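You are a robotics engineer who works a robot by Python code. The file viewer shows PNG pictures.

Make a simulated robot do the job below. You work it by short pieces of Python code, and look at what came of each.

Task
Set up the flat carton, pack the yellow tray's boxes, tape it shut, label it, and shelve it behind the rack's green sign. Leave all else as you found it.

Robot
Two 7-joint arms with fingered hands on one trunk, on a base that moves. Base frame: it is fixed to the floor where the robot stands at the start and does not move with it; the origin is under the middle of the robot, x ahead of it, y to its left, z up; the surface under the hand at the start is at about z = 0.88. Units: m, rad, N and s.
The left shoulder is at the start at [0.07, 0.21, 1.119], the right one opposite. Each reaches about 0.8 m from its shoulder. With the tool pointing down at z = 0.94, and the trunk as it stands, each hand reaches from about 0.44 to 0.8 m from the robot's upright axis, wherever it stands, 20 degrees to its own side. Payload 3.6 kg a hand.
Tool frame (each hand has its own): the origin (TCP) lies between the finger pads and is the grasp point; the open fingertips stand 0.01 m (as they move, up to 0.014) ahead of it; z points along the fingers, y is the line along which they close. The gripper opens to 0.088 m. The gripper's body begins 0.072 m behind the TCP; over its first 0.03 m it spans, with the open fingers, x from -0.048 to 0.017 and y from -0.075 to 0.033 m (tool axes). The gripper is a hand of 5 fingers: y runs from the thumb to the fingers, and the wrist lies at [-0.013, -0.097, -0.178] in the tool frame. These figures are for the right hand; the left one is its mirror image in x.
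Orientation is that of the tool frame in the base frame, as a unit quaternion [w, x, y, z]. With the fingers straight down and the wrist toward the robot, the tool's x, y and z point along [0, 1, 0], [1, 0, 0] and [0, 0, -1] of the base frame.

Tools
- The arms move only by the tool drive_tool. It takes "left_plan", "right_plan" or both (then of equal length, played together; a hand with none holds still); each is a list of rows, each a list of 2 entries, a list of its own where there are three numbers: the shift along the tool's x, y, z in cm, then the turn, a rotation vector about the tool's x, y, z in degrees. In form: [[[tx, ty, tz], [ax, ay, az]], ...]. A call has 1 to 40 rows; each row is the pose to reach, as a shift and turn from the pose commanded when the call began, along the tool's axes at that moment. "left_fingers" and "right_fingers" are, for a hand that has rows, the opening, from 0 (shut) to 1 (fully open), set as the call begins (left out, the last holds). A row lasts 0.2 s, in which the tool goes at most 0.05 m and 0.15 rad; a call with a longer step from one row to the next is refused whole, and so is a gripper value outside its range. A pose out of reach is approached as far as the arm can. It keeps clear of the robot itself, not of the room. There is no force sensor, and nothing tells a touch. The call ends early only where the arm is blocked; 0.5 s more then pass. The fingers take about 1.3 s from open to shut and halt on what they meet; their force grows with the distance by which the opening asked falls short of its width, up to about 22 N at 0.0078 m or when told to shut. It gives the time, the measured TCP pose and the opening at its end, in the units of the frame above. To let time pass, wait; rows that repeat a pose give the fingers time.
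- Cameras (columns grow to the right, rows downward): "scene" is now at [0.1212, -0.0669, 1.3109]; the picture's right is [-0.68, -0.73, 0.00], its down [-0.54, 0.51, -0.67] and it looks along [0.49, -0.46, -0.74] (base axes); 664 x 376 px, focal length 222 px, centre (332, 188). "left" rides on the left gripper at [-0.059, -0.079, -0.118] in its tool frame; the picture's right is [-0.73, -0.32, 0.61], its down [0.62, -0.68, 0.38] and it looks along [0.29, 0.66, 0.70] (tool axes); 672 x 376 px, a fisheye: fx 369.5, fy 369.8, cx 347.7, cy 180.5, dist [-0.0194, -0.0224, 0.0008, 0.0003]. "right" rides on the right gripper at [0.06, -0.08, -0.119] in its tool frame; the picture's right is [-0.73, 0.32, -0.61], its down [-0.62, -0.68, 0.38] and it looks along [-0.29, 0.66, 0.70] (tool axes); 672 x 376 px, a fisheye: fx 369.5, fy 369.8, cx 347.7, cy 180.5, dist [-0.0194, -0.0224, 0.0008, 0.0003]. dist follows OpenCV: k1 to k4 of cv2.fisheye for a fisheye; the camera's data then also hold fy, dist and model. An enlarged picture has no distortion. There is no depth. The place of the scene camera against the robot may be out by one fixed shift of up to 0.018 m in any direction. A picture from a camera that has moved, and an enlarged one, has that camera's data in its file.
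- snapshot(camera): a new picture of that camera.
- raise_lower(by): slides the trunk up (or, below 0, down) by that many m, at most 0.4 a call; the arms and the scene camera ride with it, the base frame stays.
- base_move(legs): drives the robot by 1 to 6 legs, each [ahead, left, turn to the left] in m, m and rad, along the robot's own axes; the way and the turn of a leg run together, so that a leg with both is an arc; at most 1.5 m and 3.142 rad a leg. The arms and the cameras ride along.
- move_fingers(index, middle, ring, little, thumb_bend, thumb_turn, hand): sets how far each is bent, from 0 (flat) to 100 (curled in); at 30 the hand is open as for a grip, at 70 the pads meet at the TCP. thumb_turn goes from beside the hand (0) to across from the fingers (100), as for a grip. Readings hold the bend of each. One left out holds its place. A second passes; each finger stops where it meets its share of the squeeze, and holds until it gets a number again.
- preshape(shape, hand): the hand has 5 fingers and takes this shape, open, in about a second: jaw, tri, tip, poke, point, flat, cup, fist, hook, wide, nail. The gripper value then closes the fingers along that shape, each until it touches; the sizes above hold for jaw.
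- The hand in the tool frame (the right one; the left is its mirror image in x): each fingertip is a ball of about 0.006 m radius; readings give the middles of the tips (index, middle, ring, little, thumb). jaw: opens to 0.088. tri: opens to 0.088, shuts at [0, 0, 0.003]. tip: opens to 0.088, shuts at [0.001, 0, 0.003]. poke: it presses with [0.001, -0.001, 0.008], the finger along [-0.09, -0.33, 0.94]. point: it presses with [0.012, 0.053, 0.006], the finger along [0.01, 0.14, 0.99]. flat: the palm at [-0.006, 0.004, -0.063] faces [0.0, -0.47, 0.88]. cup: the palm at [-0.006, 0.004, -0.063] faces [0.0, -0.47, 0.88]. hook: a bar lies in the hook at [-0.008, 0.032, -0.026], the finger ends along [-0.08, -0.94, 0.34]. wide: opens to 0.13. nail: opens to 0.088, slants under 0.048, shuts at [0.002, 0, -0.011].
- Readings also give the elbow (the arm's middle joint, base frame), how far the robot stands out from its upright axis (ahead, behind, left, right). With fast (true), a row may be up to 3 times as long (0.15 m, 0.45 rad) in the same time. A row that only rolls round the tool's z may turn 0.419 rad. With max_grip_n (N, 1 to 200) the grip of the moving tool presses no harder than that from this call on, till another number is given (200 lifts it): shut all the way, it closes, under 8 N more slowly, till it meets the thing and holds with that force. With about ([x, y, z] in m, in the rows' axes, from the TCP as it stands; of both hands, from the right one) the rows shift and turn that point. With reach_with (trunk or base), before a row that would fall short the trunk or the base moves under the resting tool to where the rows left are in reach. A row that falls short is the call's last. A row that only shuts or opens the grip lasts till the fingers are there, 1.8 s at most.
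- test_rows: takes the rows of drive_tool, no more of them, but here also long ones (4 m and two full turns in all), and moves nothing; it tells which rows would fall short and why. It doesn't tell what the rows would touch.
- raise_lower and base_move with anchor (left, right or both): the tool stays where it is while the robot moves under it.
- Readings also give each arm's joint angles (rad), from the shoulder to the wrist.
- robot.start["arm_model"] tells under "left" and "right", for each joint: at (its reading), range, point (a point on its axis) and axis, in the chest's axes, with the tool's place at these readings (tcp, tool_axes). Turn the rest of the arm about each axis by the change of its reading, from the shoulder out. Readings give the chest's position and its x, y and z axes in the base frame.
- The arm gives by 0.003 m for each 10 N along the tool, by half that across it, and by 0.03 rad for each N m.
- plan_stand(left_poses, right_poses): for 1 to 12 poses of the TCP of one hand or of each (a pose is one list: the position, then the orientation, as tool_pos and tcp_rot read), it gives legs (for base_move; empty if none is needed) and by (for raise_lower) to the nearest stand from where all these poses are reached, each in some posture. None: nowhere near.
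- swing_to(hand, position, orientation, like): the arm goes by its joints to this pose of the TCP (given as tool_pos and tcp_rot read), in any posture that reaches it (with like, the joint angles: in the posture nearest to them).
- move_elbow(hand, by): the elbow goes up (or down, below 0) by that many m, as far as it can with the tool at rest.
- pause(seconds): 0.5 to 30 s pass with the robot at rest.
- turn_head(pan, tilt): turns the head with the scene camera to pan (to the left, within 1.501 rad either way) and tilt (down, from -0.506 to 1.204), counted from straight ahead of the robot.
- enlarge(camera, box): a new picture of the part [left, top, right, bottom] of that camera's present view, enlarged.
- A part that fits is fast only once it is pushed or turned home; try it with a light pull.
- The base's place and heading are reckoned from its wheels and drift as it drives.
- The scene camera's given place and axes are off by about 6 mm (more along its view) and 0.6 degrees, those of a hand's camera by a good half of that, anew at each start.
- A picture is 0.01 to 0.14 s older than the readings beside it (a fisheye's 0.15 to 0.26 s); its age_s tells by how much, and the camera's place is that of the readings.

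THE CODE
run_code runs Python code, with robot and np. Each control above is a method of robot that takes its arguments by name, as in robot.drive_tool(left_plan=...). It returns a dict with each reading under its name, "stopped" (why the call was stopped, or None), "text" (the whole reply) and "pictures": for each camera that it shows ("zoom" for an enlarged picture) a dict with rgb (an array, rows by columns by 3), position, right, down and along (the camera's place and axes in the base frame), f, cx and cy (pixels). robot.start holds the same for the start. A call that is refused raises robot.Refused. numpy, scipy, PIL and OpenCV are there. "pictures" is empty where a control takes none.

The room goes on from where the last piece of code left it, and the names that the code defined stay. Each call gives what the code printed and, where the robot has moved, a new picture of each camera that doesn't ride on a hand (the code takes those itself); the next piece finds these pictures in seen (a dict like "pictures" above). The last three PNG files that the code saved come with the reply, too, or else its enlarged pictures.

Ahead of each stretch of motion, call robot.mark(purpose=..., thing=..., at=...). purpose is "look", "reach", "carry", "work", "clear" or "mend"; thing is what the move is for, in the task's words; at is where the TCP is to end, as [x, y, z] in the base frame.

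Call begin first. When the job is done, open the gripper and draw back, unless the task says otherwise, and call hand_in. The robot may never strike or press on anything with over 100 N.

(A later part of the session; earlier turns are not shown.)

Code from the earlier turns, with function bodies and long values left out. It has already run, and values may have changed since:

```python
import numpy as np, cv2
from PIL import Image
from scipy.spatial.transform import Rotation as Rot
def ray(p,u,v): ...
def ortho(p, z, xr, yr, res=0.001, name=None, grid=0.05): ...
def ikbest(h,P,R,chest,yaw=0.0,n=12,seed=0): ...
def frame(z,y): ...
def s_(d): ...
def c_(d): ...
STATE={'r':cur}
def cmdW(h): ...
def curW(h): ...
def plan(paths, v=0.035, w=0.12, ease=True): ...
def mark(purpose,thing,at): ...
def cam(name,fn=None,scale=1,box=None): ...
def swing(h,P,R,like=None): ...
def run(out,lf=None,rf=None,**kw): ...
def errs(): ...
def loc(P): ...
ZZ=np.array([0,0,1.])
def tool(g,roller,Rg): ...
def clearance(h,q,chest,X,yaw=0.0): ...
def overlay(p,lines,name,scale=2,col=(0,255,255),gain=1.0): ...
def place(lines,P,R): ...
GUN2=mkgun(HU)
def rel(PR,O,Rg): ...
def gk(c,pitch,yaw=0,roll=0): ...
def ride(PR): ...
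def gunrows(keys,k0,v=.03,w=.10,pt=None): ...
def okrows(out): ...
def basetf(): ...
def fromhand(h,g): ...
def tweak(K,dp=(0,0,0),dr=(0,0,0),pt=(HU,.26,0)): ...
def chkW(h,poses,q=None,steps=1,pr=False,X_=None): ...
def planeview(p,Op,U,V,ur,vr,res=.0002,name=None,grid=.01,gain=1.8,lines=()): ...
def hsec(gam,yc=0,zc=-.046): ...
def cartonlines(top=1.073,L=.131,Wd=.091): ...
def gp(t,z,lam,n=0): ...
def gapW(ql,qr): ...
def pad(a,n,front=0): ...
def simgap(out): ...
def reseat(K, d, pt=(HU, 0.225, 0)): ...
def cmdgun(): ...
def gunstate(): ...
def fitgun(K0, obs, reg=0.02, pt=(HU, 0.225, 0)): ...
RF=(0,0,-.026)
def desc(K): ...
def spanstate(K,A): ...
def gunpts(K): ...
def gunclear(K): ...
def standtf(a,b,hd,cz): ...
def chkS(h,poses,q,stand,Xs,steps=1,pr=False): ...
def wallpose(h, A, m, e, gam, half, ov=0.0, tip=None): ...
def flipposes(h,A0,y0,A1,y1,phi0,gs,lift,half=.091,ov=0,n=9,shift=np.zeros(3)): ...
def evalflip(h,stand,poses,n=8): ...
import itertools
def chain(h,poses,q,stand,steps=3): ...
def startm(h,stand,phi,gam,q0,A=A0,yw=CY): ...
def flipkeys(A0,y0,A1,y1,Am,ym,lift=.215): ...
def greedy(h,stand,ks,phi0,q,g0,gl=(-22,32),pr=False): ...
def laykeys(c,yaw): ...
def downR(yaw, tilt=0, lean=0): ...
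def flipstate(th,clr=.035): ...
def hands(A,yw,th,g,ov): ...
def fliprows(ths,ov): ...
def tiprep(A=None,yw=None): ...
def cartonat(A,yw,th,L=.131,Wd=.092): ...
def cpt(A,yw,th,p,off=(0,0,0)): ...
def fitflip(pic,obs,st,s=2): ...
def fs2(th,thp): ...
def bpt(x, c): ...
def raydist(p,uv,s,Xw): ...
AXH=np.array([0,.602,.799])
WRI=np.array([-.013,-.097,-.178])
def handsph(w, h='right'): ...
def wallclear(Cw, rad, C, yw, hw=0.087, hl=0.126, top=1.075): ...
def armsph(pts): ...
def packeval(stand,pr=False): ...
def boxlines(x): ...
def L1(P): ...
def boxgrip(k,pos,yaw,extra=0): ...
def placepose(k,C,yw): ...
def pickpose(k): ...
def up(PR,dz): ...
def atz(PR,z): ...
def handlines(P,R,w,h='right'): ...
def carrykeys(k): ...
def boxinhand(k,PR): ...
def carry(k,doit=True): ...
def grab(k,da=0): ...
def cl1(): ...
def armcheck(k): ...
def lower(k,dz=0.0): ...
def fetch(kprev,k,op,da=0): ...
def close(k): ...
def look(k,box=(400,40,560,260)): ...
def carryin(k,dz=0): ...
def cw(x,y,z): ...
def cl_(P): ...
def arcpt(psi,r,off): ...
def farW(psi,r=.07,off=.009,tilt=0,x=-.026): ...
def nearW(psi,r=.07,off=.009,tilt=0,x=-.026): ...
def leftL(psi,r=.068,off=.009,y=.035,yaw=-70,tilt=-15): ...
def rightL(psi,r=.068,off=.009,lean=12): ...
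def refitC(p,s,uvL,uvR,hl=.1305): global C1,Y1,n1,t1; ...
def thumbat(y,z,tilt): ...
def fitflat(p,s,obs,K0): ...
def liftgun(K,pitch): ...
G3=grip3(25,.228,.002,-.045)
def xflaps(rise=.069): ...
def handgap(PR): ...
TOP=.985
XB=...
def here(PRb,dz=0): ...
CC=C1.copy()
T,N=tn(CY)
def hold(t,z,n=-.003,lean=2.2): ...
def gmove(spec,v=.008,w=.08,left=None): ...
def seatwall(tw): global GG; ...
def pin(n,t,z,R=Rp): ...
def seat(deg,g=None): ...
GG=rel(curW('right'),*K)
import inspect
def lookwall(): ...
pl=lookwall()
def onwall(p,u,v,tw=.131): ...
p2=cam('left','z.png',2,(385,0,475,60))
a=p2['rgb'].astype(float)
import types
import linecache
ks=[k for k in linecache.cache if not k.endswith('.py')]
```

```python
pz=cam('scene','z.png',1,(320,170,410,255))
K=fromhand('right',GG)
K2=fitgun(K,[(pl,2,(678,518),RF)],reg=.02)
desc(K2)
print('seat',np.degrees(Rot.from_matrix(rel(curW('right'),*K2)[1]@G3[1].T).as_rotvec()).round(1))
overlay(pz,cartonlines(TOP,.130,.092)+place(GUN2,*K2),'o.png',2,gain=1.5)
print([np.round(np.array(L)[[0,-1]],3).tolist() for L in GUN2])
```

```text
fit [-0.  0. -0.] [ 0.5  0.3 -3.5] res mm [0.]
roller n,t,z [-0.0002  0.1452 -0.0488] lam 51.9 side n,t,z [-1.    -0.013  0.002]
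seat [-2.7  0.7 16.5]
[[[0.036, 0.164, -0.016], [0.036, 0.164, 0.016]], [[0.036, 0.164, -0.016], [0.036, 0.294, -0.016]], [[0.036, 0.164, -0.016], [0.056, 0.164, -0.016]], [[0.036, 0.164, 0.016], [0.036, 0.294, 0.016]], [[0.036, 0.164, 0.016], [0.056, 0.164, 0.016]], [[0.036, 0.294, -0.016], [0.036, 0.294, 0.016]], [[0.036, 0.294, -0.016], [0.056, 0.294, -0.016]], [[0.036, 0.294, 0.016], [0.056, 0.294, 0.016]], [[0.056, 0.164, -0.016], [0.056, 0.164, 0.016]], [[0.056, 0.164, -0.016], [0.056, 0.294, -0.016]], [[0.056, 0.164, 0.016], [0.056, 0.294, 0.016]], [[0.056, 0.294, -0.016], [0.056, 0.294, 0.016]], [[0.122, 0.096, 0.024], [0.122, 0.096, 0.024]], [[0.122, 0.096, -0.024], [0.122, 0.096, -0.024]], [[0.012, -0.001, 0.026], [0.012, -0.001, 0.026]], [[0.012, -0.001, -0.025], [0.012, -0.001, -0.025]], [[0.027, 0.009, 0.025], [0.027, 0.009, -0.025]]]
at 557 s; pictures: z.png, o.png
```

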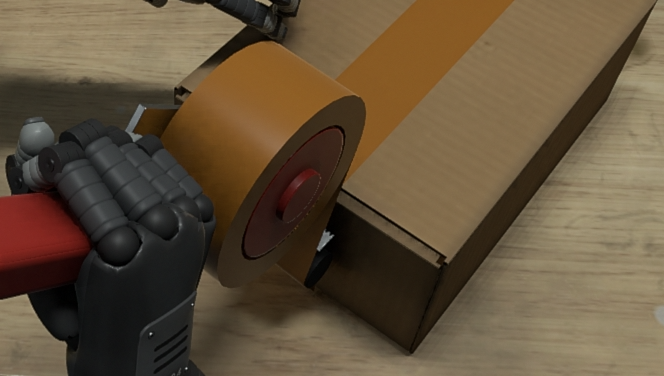

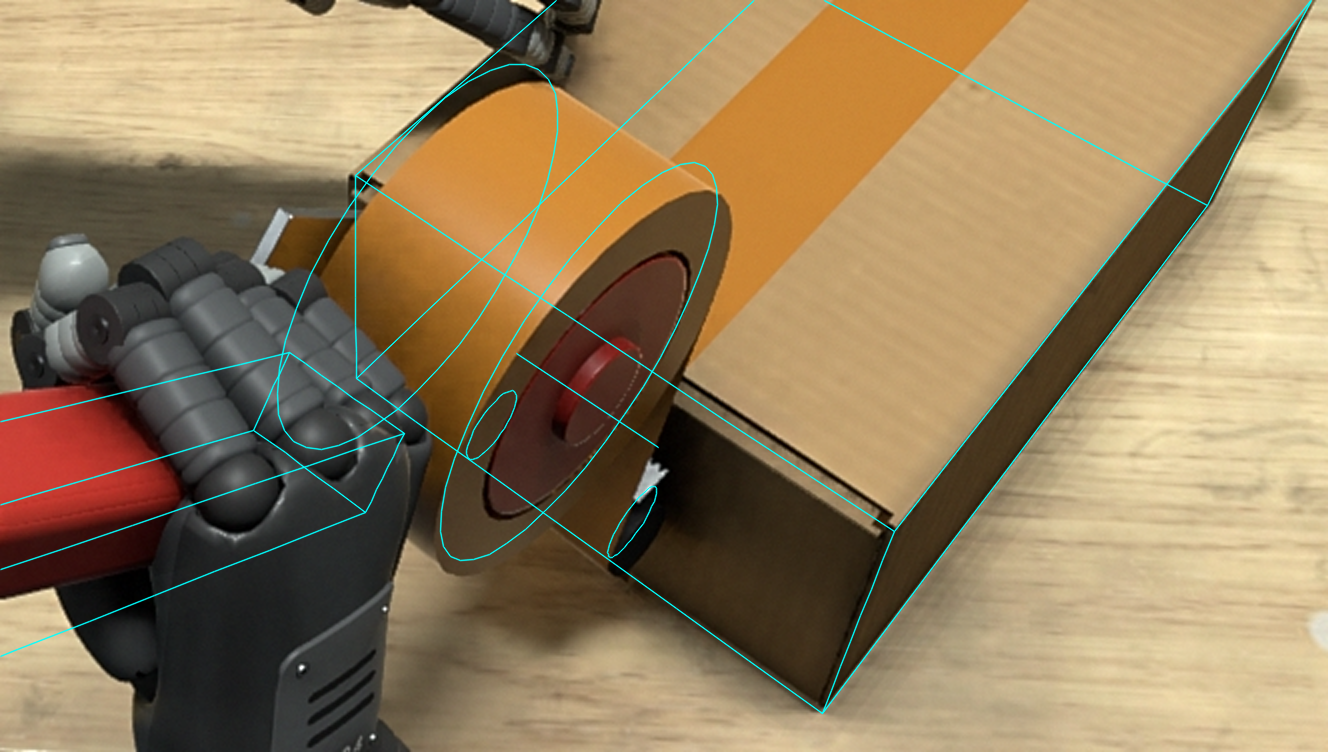

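```python
GG=rel(curW('right'),*K2)
desc(cmdgun())
spec=[(.1465,-.040,60),(.1465,-.024,75)]
rows=gunrows([gp(*x) for x in spec],cmdgun(),v=.01,w=.08,pt=np.zeros(3))
poses=[tool(GG,*k) for k in rows]+[tool(GG,*gp(.138,z,75)) for z in (-.024,-.04,-.056)]
w,c,q=chkW('right',poses,X_=XB); print(w,c,q.round(2))
assert w>.08 and c>.04
mark('work','tape',poses[len(rows)-1][0])
gmove(spec,v=.01,w=.08)
pl=lookwall(); pz=cam('scene','z.png',1,(300,170,410,270))
```

```text
roller n,t,z [ 0.0015  0.1414 -0.0485] lam 52.5 side n,t,z [-1.   -0.01 -0.  ]
0.14 0.074 [ 0.37  0.29 -1.42  1.64 -2.49 -1.28  2.58]
roller n,t,z [-0.0007  0.1451 -0.0231] cmd [ 0.      0.1465 -0.024 ] lam 75.1 rot err n,t,z [-0.09 -0.01 -0.09] bend [90.0, 90.0, 90.0, 78.0, 81.0, 100.0]
at 559 s; pictures: scene, l.png, z.png
```

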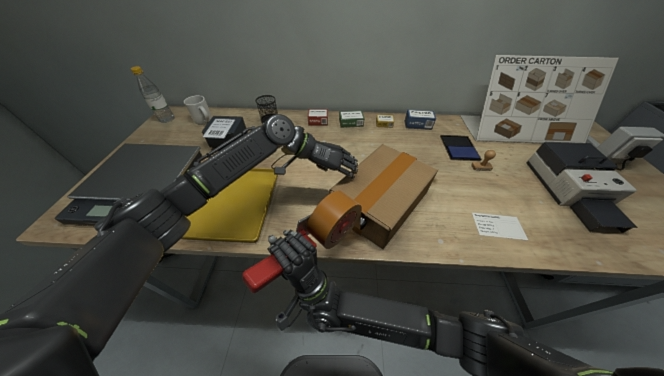

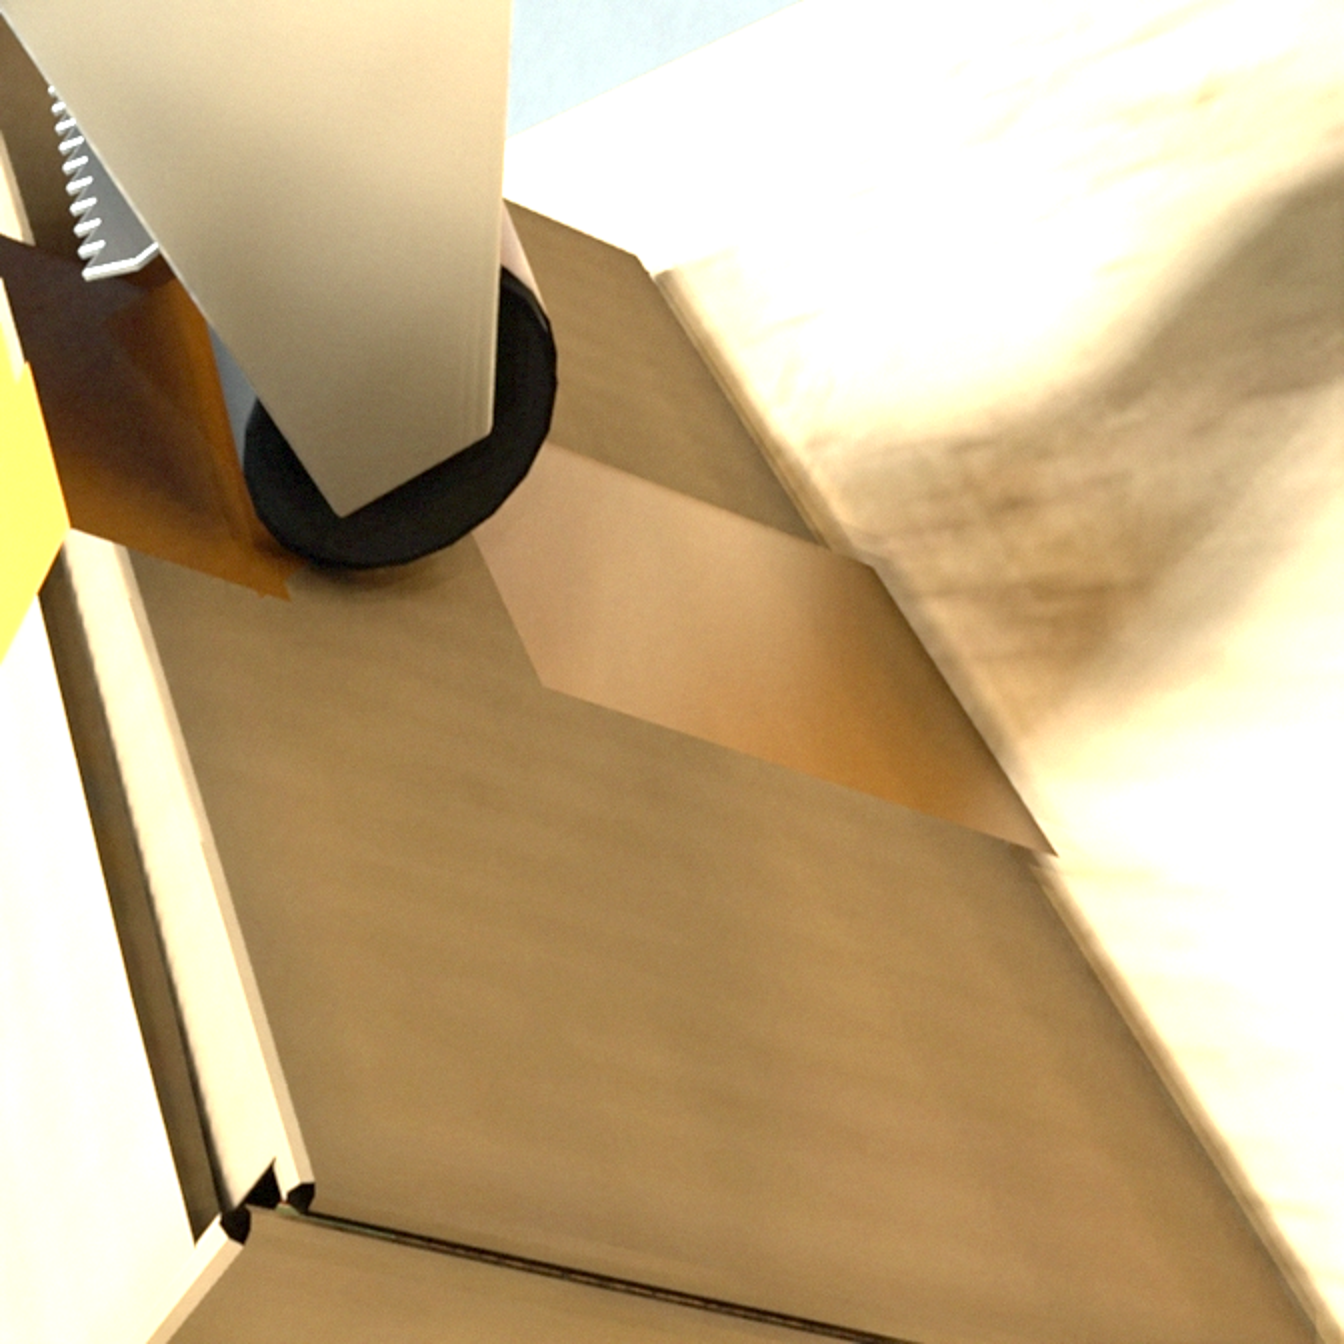

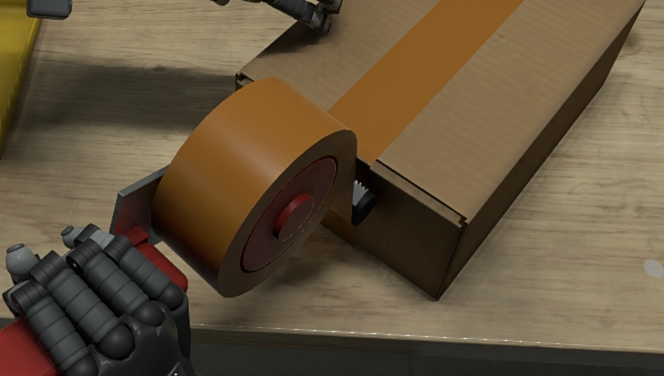

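```python
K=fromhand('right',GG)
K2=fitgun(K,[(pl,2,(400,412),RF)],reg=.02); desc(K2)
GG=rel(curW('right'),*K2); desc(cmdgun())
mark('work','tape',tool(GG,*gp(.138,-.032,75))[0])
gmove([(.141,-.026,75),(.138,-.032,75)],v=.004,w=.08)
print(curW('right')[0]-cmdW('right')[0], curW('left')[0]-cmdW('left')[0])
pl=lookwall()
```

```text
fit [0. 0. 0.] [-1.4  0.3 -0.1] res mm [0.]
roller n,t,z [-0.0066  0.1454 -0.0234] lam 75.0 side n,t,z [-1.     0.024  0.011]
roller n,t,z [-0.0059  0.1468 -0.0243] lam 74.9 side n,t,z [-1.     0.023  0.012]
roller n,t,z [ 0.0004  0.141  -0.0335] cmd [ 0.     0.138 -0.032] lam 74.6 rot err n,t,z [ 0.42  0.05 -0.16] bend [90.0, 90.0, 91.0, 78.0, 81.0, 100.0]
[-0.0009  0.0021 -0.0001] [-0.0008  0.0034  0.0068]
at 560 s; pictures: scene, l.png
```

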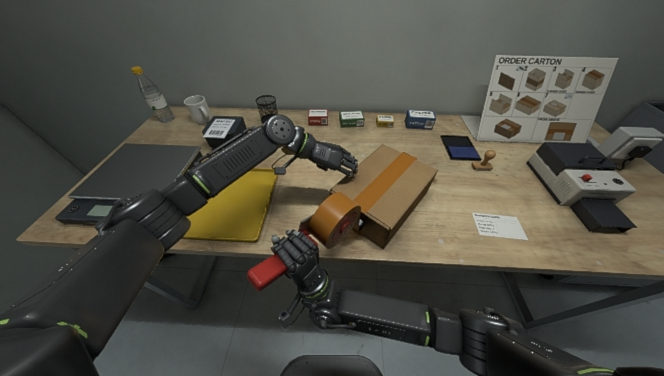

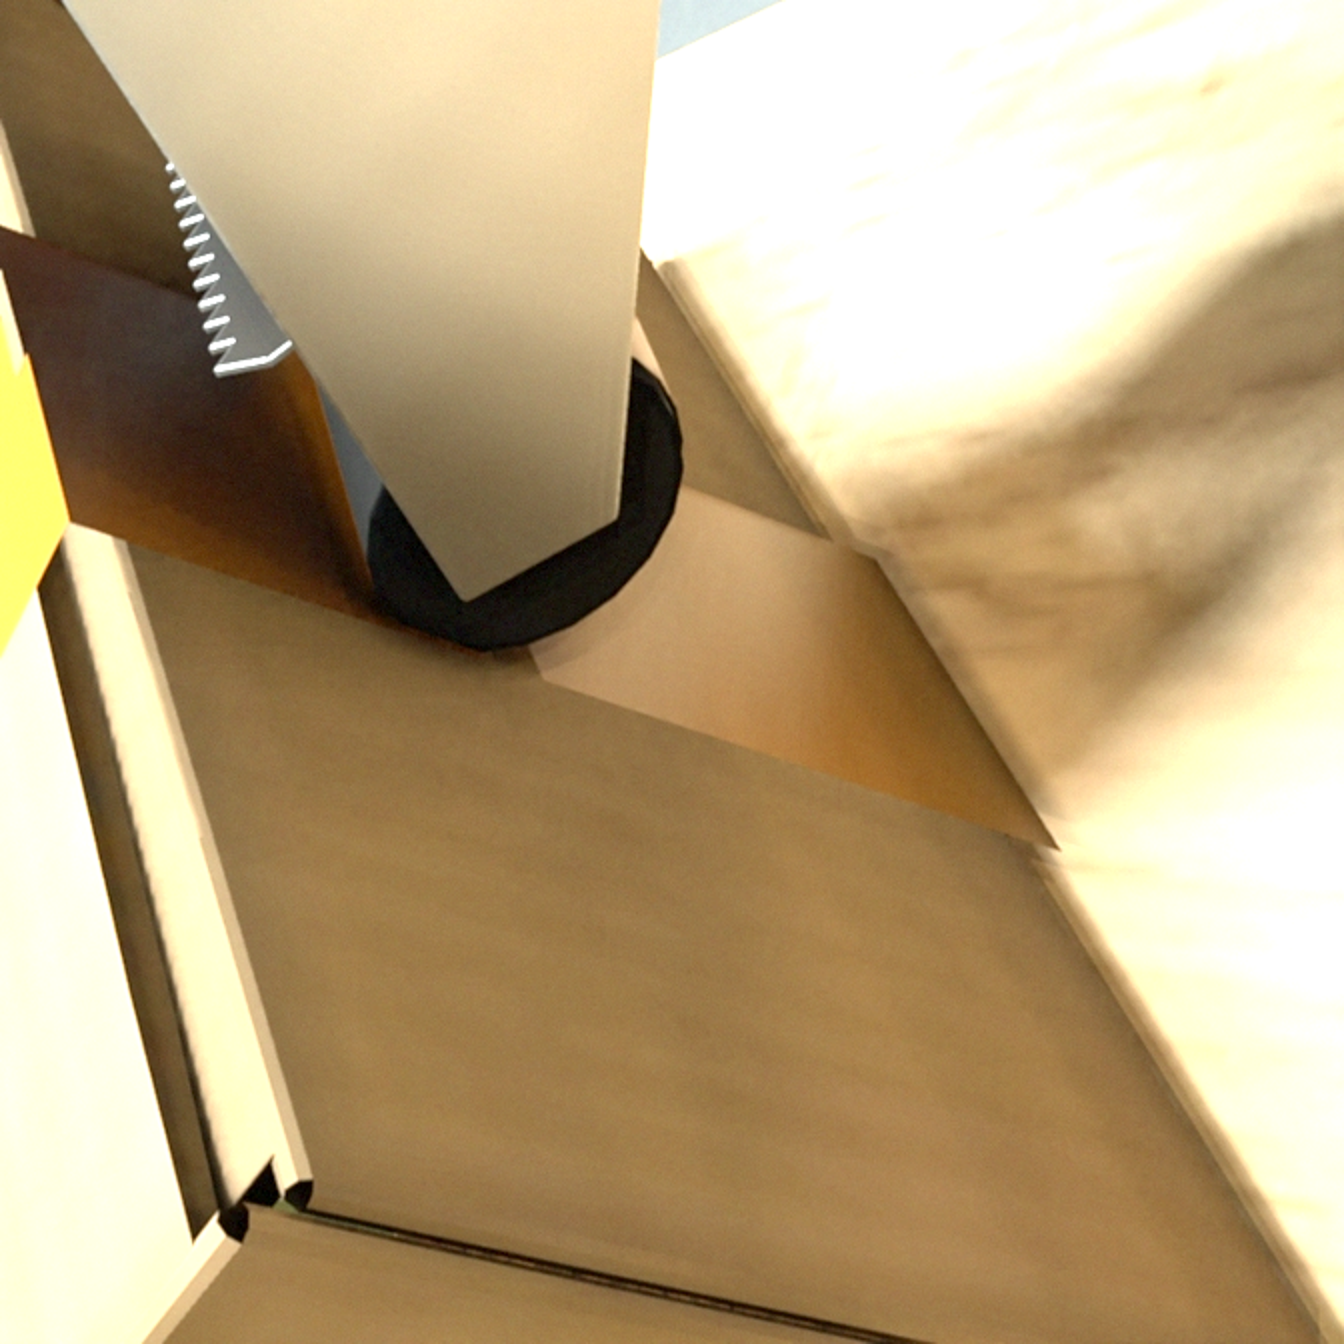

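```python
mark('work','tape',tool(GG,*gp(.137,-.050,75))[0])
gmove([(.137,-.050,75)],v=.005,w=.08)
print(curW('right')[0]-cmdW('right')[0], curW('left')[0]-cmdW('left')[0])
pl=lookwall()
```

```text
roller n,t,z [-0.0022  0.1401 -0.0503] cmd [ 0.     0.137 -0.05 ] lam 74.4 rot err n,t,z [ 0.6   0.01 -0.15] bend [90.0, 90.0, 91.0, 78.0, 81.0, 100.0]
[-0.0023 -0.0003  0.0018] [-0.0012  0.0029  0.0068]
at 562 s; pictures: scene, l.png
```

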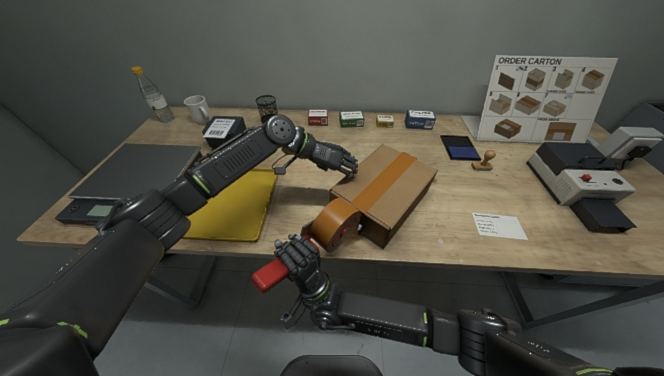

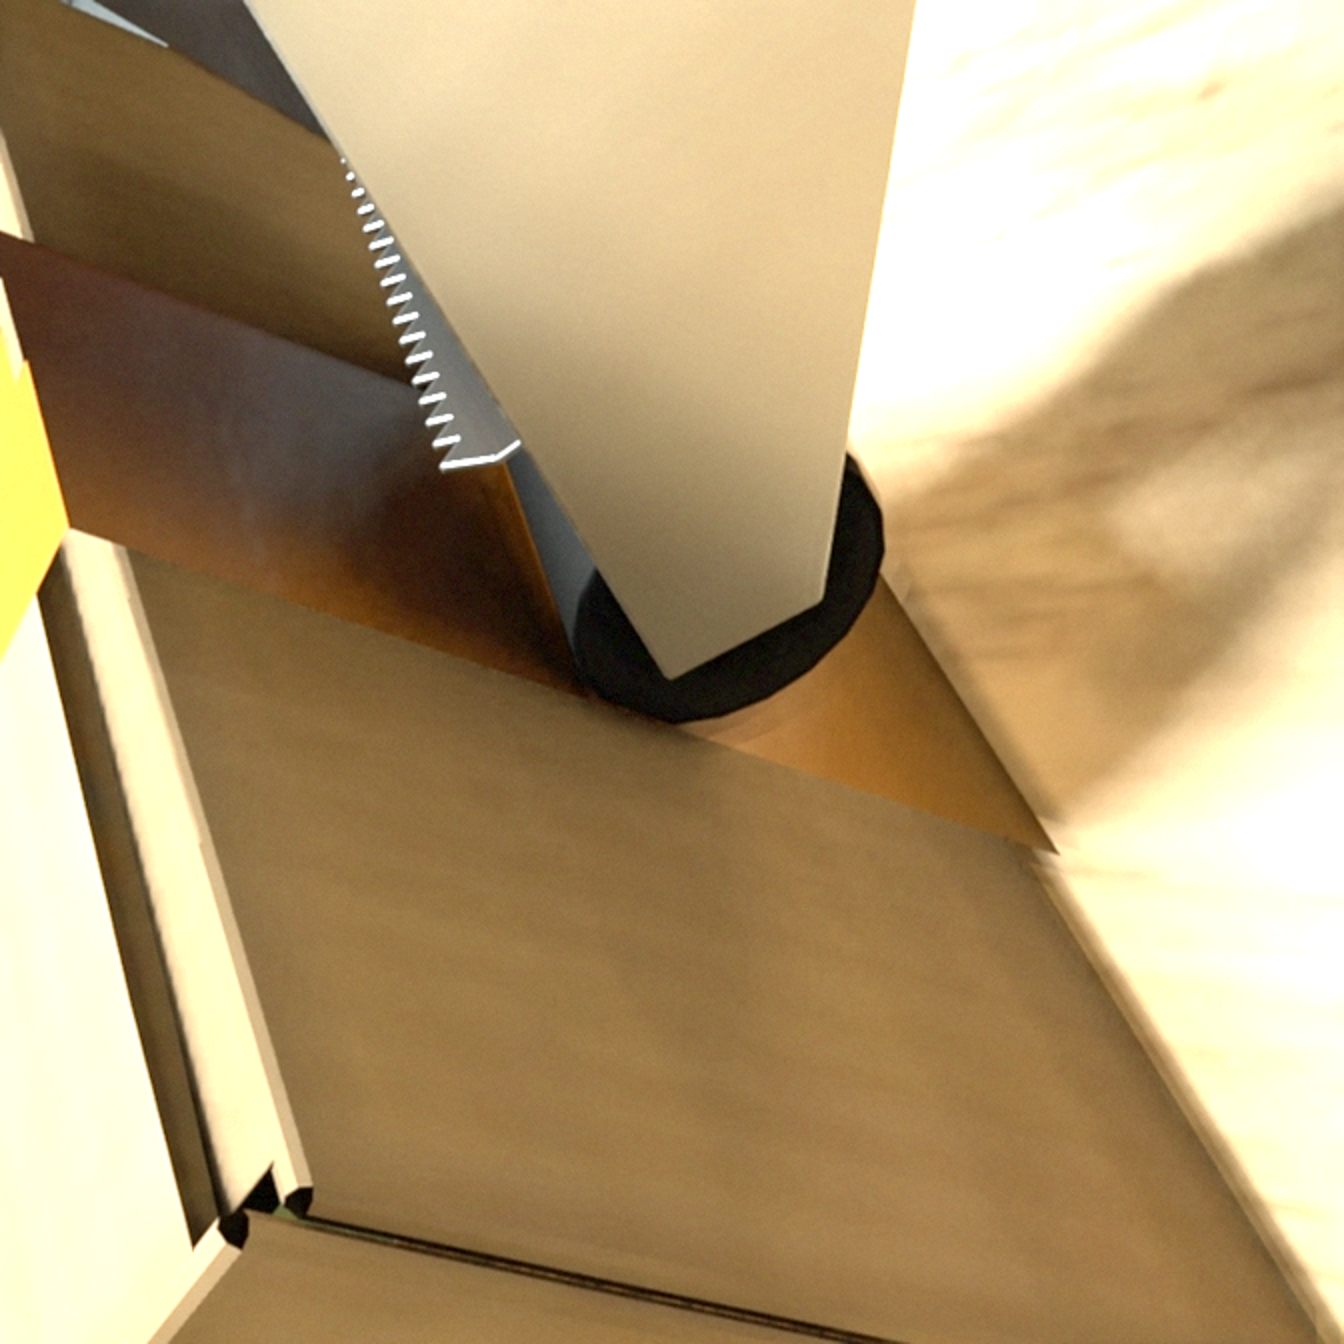

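```python
p1=cam('scene','a.png',2,(470,50,625,145))
p2=cam('scene','b.png',2,(475,105,600,145))
p3=cam('scene','c.png',1.5,(195,105,255,155))
```

```text
at 562 s; pictures: a.png, b.png, c.png
```

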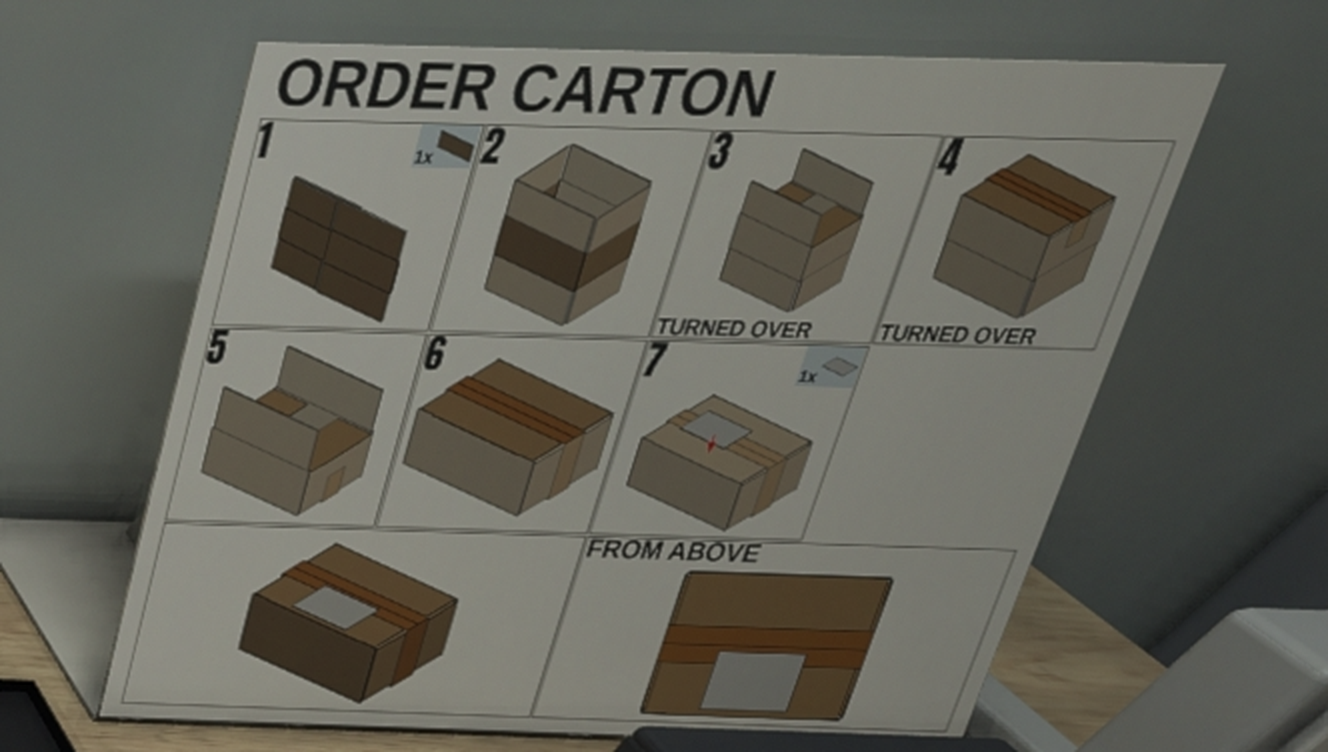

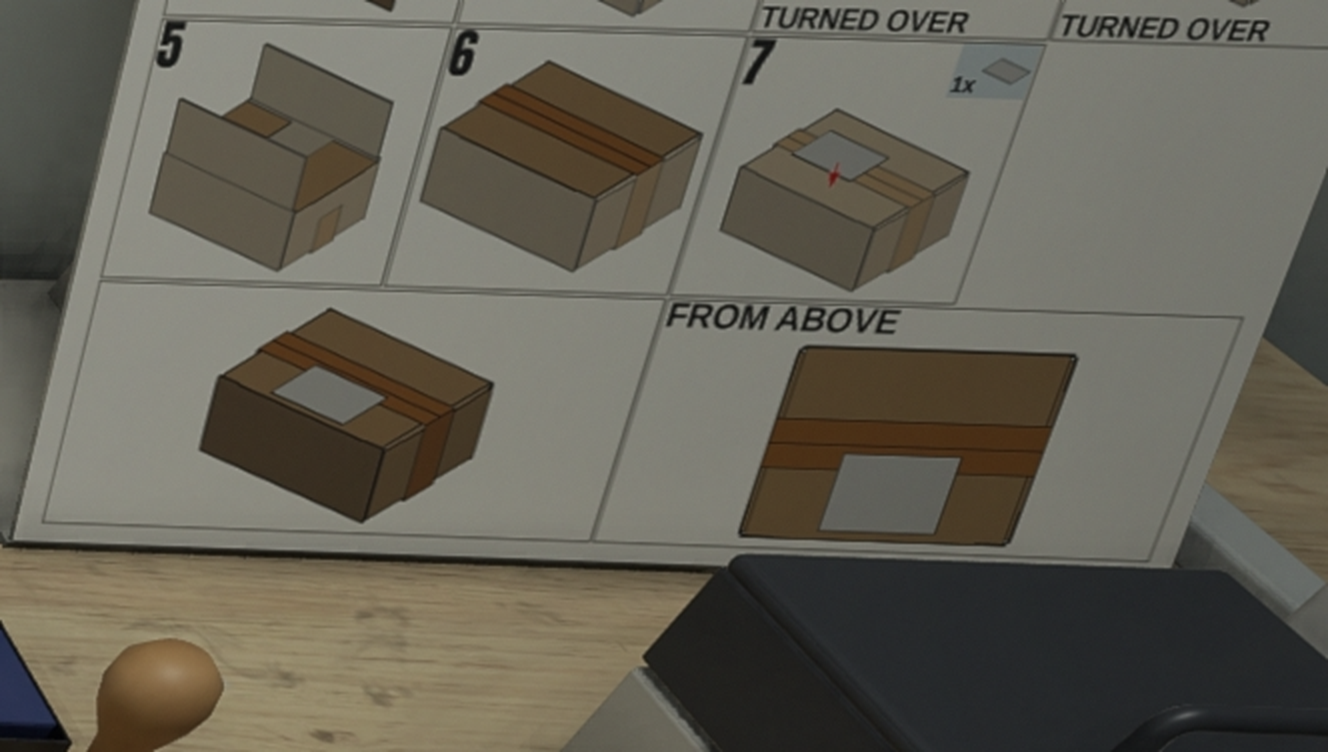

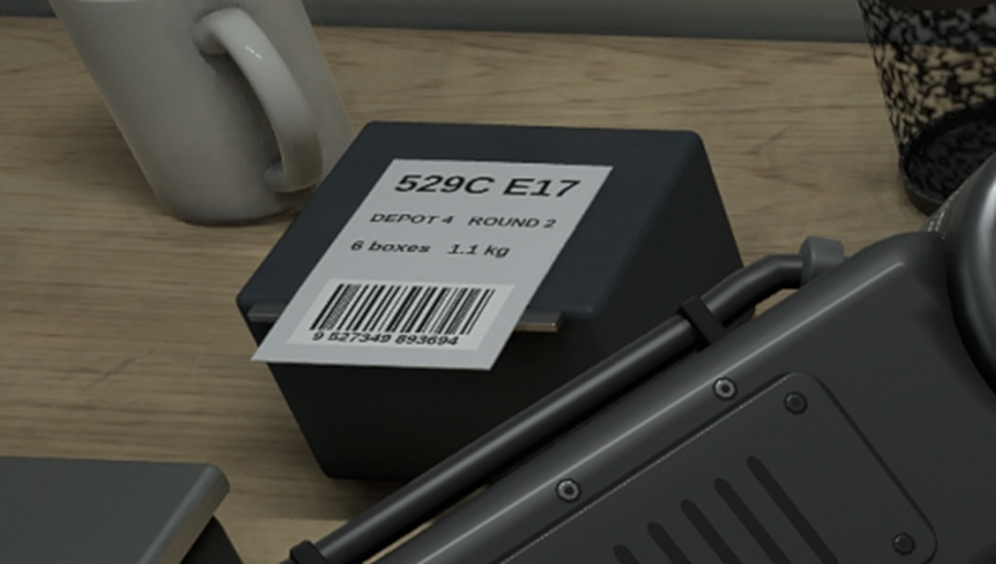

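```python
p=cam('scene')
ortho(p,.953,(0.55,0.95),(-0.1,0.35),res=.0005,name='o.png',grid=.05)
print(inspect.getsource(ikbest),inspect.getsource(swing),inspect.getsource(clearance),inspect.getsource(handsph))
print(np.round(STATE['r']['left_joint angles'],2))
def labR(h,psi,tilt=0,yaw=0):
    # palm up, thumb above; z turned psi from the label's long axis; tilt: fingers point down by that much
    s=1 if h=='right' else -1
    z=np.array([c_(s*psi+yaw),s_(s*psi+yaw),0]); return frame(z*c_(tilt)-ZZ*s_(tilt),-ZZ*c_(tilt)-z*s_(tilt))
print(labR('left',60).round(2))
```

```text
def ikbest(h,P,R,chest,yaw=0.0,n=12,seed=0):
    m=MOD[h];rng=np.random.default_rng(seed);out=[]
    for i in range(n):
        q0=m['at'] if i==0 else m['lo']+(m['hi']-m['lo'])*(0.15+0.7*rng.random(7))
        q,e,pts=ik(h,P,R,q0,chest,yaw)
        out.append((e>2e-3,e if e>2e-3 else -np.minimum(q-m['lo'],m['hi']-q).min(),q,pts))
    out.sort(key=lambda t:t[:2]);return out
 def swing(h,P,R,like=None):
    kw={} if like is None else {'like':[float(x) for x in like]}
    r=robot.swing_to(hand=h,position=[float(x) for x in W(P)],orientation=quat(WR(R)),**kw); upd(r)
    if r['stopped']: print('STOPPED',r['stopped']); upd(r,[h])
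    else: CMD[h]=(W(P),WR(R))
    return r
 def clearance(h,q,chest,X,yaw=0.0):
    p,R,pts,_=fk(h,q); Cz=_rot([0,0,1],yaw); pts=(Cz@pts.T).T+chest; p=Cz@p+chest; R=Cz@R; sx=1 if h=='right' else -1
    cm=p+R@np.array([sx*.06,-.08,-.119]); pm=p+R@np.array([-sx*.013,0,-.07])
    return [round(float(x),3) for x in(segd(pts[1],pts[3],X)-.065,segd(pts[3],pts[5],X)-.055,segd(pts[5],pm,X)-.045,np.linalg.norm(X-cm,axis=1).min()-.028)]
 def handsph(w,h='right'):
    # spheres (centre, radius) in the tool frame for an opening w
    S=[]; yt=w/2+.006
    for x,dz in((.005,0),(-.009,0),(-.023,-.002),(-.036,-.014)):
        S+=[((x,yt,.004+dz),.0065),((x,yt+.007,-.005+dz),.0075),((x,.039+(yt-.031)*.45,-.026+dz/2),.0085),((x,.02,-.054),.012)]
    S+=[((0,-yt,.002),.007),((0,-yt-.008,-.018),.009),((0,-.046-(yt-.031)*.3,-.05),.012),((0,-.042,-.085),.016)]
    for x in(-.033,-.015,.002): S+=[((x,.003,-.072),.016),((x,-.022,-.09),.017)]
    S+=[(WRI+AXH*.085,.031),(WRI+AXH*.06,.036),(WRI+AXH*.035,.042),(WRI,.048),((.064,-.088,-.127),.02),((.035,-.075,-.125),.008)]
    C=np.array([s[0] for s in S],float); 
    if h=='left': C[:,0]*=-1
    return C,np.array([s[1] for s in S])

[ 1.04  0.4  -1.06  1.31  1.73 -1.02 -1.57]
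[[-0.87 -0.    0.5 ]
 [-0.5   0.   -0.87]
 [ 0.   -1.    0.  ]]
at 562 s; pictures: o.png
```

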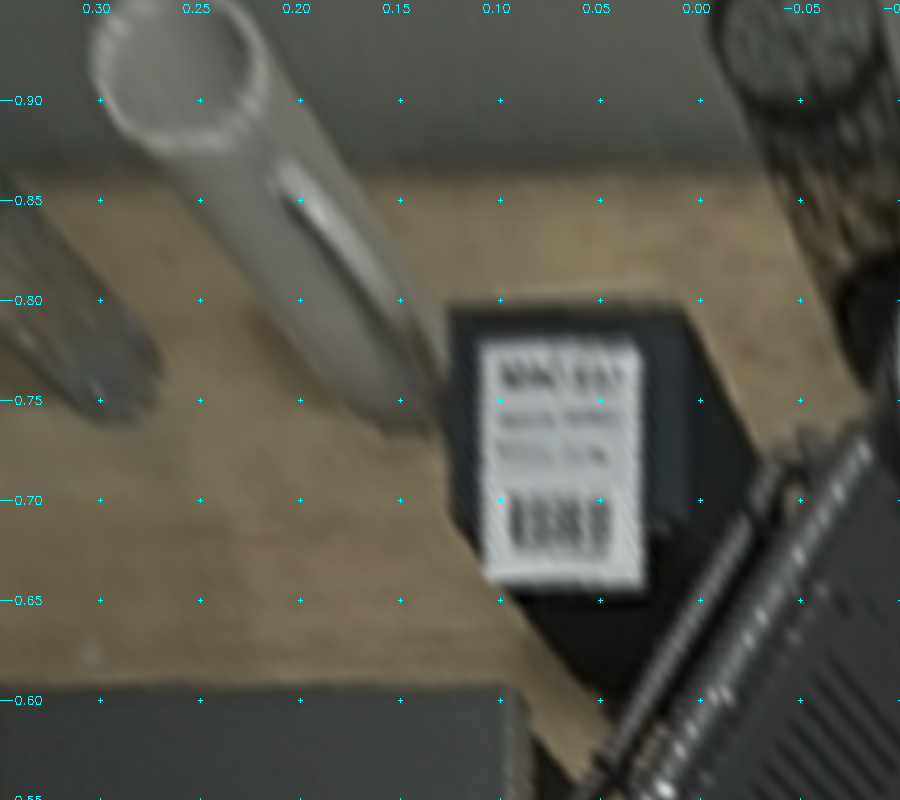

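```python
ql=np.array(STATE['r']['left_joint angles']); qr=np.array(STATE['r']['right_joint angles'])
GC=np.array([.727,-.340]); GY=9
def laykeys2(c,yaw): return [gk((c[0]-.10,c[1]+.0,1.26),62,yaw-24),gk((c[0]-.03,c[1],1.14),40,yaw-7),gk((c[0],c[1],1.03),20,yaw),gk((c[0],c[1],.951),9.5,yaw)]
res=[]
for stand in itertools.product([.05,.085],[-.2,-.15,-.1],[-20,-8,0],[1.28,1.33]):
    w,cl,q=chkS('right',[tool(GG,*k) for k in laykeys2(GC,GY)],qr,stand,XB[XB[:,2]>.9],steps=5)
    res.append((round(min(w,cl*6),2),w,cl,stand,q.round(2).tolist()))
res.sort(reverse=True); print(*res[:12],sep='\n')
for stand in [(.085,-.15,-8,1.33),(.085,-.15,-8,1.28)]:
    f,fx,ch=standtf(*stand)
    for psi in(0,-12):
        o=ikbest('left',*f((np.array([.667,.066,.953]),labR('left',psi))),ch,0,n=14)
        print(stand,psi,[(round(-x[1],2),x[2].round(1).tolist()) for x in o[:5] if not x[0]])
```

```text
(0.05, 0.5, 0.008, (0.085, -0.1, -8, 1.33), [0.96, 0.37, -1.43, 0.62, -0.15, 0.34, 1.43])
(0.05, 0.49, 0.009, (0.05, -0.1, 0, 1.33), [0.94, 0.45, -1.39, 0.52, -0.08, 0.4, 1.4])
(0.05, 0.21, 0.009, (0.085, -0.1, -20, 1.28), [1.1, -0.01, -1.55, 0.25, -0.27, 0.51, 1.59])
(0.04, 0.51, 0.006, (0.05, -0.1, -8, 1.28), [1.1, 0.33, -1.56, 0.54, -0.17, 0.37, 1.6])
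(0.04, 0.49, 0.007, (0.05, -0.15, 0, 1.33), [0.96, 0.43, -1.48, 0.66, 0.09, 0.25, 1.29])
(0.04, 0.47, 0.006, (0.085, -0.15, -8, 1.33), [0.98, 0.34, -1.54, 0.73, 0.08, 0.2, 1.27])
(0.04, 0.39, 0.006, (0.085, -0.1, 0, 1.33), [0.84, 0.63, -1.3, 0.89, -0.17, 0.23, 1.43])
(0.03, 0.49, 0.005, (0.05, -0.2, 0, 1.33), [0.95, 0.37, -1.45, 0.71, 0.12, 0.14, 1.23])
(0.02, 0.58, 0.003, (0.05, -0.15, -8, 1.28), [1.09, 0.3, -1.56, 0.66, -0.26, 0.23, 1.68])
(0.02, 0.49, 0.004, (0.05, -0.1, 0, 1.28), [1.06, 0.63, -1.55, 0.86, -0.04, 0.23, 1.51])
(0.02, 0.47, 0.004, (0.085, -0.2, -8, 1.33), [0.95, 0.27, -1.48, 0.76, -0.02, 0.09, 1.32])
(0.02, 0.46, 0.003, (0.085, -0.1, -8, 1.28), [1.07, 0.52, -1.58, 0.92, -0.16, 0.19, 1.59])
(0.085, -0.15, -8, 1.33) 0 [(np.float64(0.49), [0.5, 1.0, -1.1, 1.8, -0.1, -0.9, -1.7]), (np.float64(0.47), [0.8, 1.0, -1.6, 1.8, -0.1, -0.9, -1.4]), (np.float64(0.47), [0.8, 1.0, -1.6, 1.8, -0.1, -0.9, -1.4]), (np.float64(0.46), [0.9, 1.0, -1.7, 1.8, -0.1, -1.0, -1.3]), (np.float64(0.45), [1.0, 1.0, -1.8, 1.8, -0.1, -1.0, -1.3])]
(0.085, -0.15, -8, 1.33) -12 [(np.float64(0.26), [0.5, 0.8, -1.1, 1.8, -0.1, -1.2, -1.6]), (np.float64(0.24), [0.7, 0.9, -1.4, 1.8, -0.1, -1.2, -1.4]), (np.float64(0.24), [0.8, 0.9, -1.5, 1.8, -0.1, -1.2, -1.4]), (np.float64(0.23), [1.3, 0.8, -2.2, 1.8, 0.0, -1.2, -1.0]), (np.float64(0.23), [1.0, 0.9, -1.8, 1.8, -0.0, -1.2, -1.2])]
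(0.085, -0.15, -8, 1.28) 0 [(np.float64(0.41), [0.5, 1.0, -1.1, 2.0, -0.0, -1.0, -1.7]), (np.float64(0.41), [0.6, 1.0, -1.2, 2.0, -0.0, -1.0, -1.7]), (np.float64(0.41), [0.8, 1.1, -1.5, 2.0, -0.0, -1.0, -1.5]), (np.float64(0.4), [1.1, 1.1, -1.8, 2.0, -0.0, -1.0, -1.4]), (np.float64(0.4), [1.2, 1.0, -2.0, 2.0, -0.0, -1.0, -1.3])]
(0.085, -0.15, -8, 1.28) -12 [(np.float64(0.18), [1.3, 0.9, -2.1, 1.9, 0.1, -1.2, -1.1]), (np.float64(0.17), [1.2, 0.9, -2.0, 1.9, 0.1, -1.2, -1.2]), (np.float64(0.17), [-0.0, -0.0, 0.1, 1.9, -0.3, -1.0, -2.8]), (np.float64(0.17), [0.4, 0.8, -0.9, 1.9, -0.1, -1.2, -1.8]), (np.float64(0.16), [0.5, 0.9, -1.0, 1.9, -0.1, -1.3, -1.7])]
at 562 s; pictures: none, as the robot has not moved
```

```python
XC=np.array([cw(x,y,.985) for x in np.linspace(-.092,.092,9) for y in np.linspace(-.13,.13,13)])
for yaw in (9,0,-8):
    P,R=tool(GG,*gk((GC[0],GC[1],.951),9.5,yaw)); C,rad=handsph(.03,'right'); Wd=P+C@R.T
    print(yaw,'tcp',P.round(3),'wrist',(P+R@WRI).round(3),'axis',(R@AXH).round(2),'cam',(P+R@[.064,-.088,-.127]).round(3),'hand gap',(np.linalg.norm(Wd[:,None]-XC[None],axis=2)-rad[:,None]).min().round(3),'low',(Wd[:,2]-rad).min().round(3))
res=[]
for yaw in (9,2,-5):
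  for stand in itertools.product([.085],[-.15,-.08,0.0],[-20,-8,5],[1.33,1.38]):
    w,cl,q=chkS('right',[tool(GG,*k) for k in laykeys2(GC,yaw)],qr,stand,XC,steps=5)
    res.append((round(min(w,cl*6),2),w,cl,yaw,stand,q.round(2).tolist()))
res.sort(reverse=True); print(*res[:14],sep='\n')
print(STATE['r']['trunk travel left (down, up)'])
```

```text
9 tcp [ 0.749 -0.329  0.903] wrist [ 0.61  -0.428  1.013] axis [ 0.79  0.44 -0.43] cam [ 0.603 -0.34   0.983] hand gap 0.027 low 0.884
0 tcp [ 0.75  -0.333  0.903] wrist [ 0.598 -0.408  1.013] axis [ 0.85  0.32 -0.43] cam [ 0.604 -0.321  0.983] hand gap 0.035 low 0.884
-8 tcp [ 0.751 -0.336  0.903] wrist [ 0.589 -0.39   1.013] axis [ 0.88  0.2  -0.43] cam [ 0.608 -0.304  0.983] hand gap 0.044 low 0.884
(0.19, 0.46, 0.031, -5, (0.085, 0.0, 5, 1.38), [0.58, 0.61, -0.7, 0.61, -0.44, 0.34, 1.4])
(0.19, 0.28, 0.031, -5, (0.085, -0.08, -8, 1.38), [0.82, 0.18, -0.97, 0.31, -0.3, 0.31, 1.22])
(0.17, 0.54, 0.028, -5, (0.085, 0.0, -8, 1.33), [0.93, 0.47, -1.35, 0.58, -0.04, 0.27, 1.37])
(0.16, 0.31, 0.026, 2, (0.085, 0.0, 5, 1.38), [0.69, 0.54, -0.75, 0.35, -0.45, 0.59, 1.33])
(0.16, 0.17, 0.026, -5, (0.085, -0.15, -20, 1.33), [0.97, -0.16, -1.34, 0.21, -0.15, 0.2, 1.32])
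(0.16, 0.16, 0.026, 2, (0.085, 0.0, -8, 1.33), [0.97, 0.31, -1.32, 0.2, -0.17, 0.59, 1.4])
(0.13, 0.49, 0.022, -5, (0.085, -0.15, -8, 1.38), [0.75, 0.15, -0.96, 0.53, -0.27, 0.09, 1.18])
(0.13, 0.35, 0.021, -5, (0.085, -0.08, 5, 1.38), [0.52, 0.59, -0.78, 0.87, -0.39, 0.08, 1.4])
(0.13, 0.3, 0.022, 2, (0.085, -0.15, -8, 1.38), [0.84, 0.11, -1.14, 0.33, -0.18, 0.3, 1.19])
(0.11, 0.45, 0.018, -5, (0.085, -0.08, -8, 1.33), [0.87, 0.45, -1.3, 0.83, 0.1, 0.02, 1.17])
(0.11, 0.43, 0.019, 2, (0.085, 0.0, 5, 1.33), [0.65, 0.8, -0.96, 0.84, -0.36, 0.33, 1.53])
(0.11, 0.38, 0.019, 2, (0.085, -0.08, 5, 1.38), [0.58, 0.59, -0.85, 0.77, -0.4, 0.24, 1.4])
(0.1, 0.48, 0.017, 2, (0.085, -0.08, -8, 1.33), [0.95, 0.43, -1.46, 0.72, 0.09, 0.2, 1.27])
(0.1, 0.47, 0.017, 9, (0.085, 0.0, 5, 1.33), [0.7, 0.75, -0.95, 0.68, -0.43, 0.54, 1.51])
[-0.78, 0.16]
at 562 s; pictures: none, as the robot has not moved
```

```python
LS=(.085,-.02,-4,1.35); GY=-1
spec=[(.152,-.046,73),(.195,.02,56),(.185,.085,36),(.15,.095,22)]
rows=gunrows([gp(*x) for x in spec],cmdgun(),v=.02,w=.10,pt=np.zeros(3)); orr=[tool(GG,*k) for k in rows]
d=[np.linalg.norm(k[0]-(CC+.131*T+(TOP-.06)*ZZ)) for k in rows]; ic=next(i for i,x in enumerate(d) if x>.135); print(len(rows),ic,np.round(d,2))
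P,R=cmdW('left'); ol=[(P,R)]*(ic+1)+plan({'left':[(P+[0,0,.02]+.003*N,R),(P+[0,0,.06]+.025*N,R)]},[.012,.025])['left']
n=max(len(ol),len(orr)); out={'right':pad(orr,n),'left':pad(ol,n)}
w,c,q=chkW('right',out['right'],X_=XB,steps=2); print(w,c,q.round(2),simgap(out),okrows(out))
print([round(float(np.linalg.norm(gunpts(k)[::2][:,None]-XC[None],axis=2).min()),3) for k in rows])
w2,c2,q2=chkS('right',[tool(GG,*k) for k in laykeys2(GC,GY)],q,LS,XC,steps=5,pr=True)
```

```text
12 7 [0.02 0.04 0.06 0.08 0.1  0.11 0.13 0.15 0.15 0.16 0.16 0.16]
0.17 0.081 [ 0.41 -0.06 -0.79  2.32 -1.18 -0.95  1.85] [0.126, 0.124, 0.121, 0.12, 0.12, 0.123, 0.132, 0.143, 0.152, 0.156, 0.158, 0.159, 0.161] True
[0.027, 0.033, 0.041, 0.046, 0.054, 0.06, 0.071, 0.082, 0.089, 0.09, 0.087, 0.085]
   r [ 0.3   0.93 -0.32  2.01  0.11 -0.46  1.86] 0.5 [0.149, 0.157, 0.216, 0.3]
   r [ 0.88  0.98 -1.17  1.44  0.28  0.04  1.6 ] 1.08 [0.188, 0.126, 0.136, 0.207]
   r [ 0.98  0.73 -1.43  0.95  0.13  0.24  1.46] 0.91 [0.166, 0.063, 0.073, 0.145]
   r [ 0.88  0.51 -1.34  0.57  0.06  0.33  1.26] 0.53 [0.129, 0.025, 0.039, 0.131]
at 562 s; pictures: scene
```

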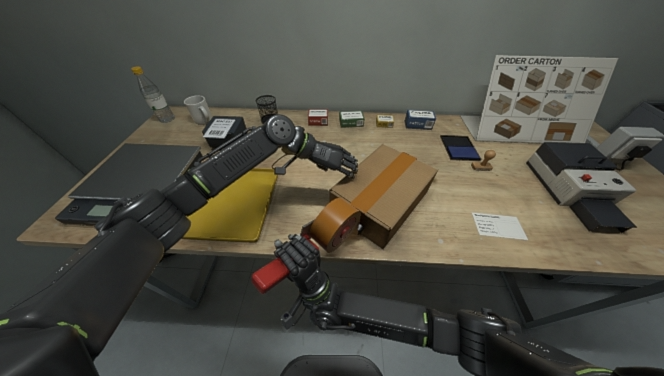

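```python
mark('work','tape',orr[-1][0])
run(out); gunstate()
pz=cam('scene','z.png',1.5,(320,150,440,260))
pl=cam('left','l.png',2)
```

```text
roller n,t,z [0.0019 0.1486 0.0966] cmd [0.    0.15  0.095] lam 22.0 rot err n,t,z [0.01 0.24 0.25] bend [90.0, 90.0, 91.0, 78.0, 81.0, 100.0]
at 566 s; pictures: scene, z.png, l.png
```

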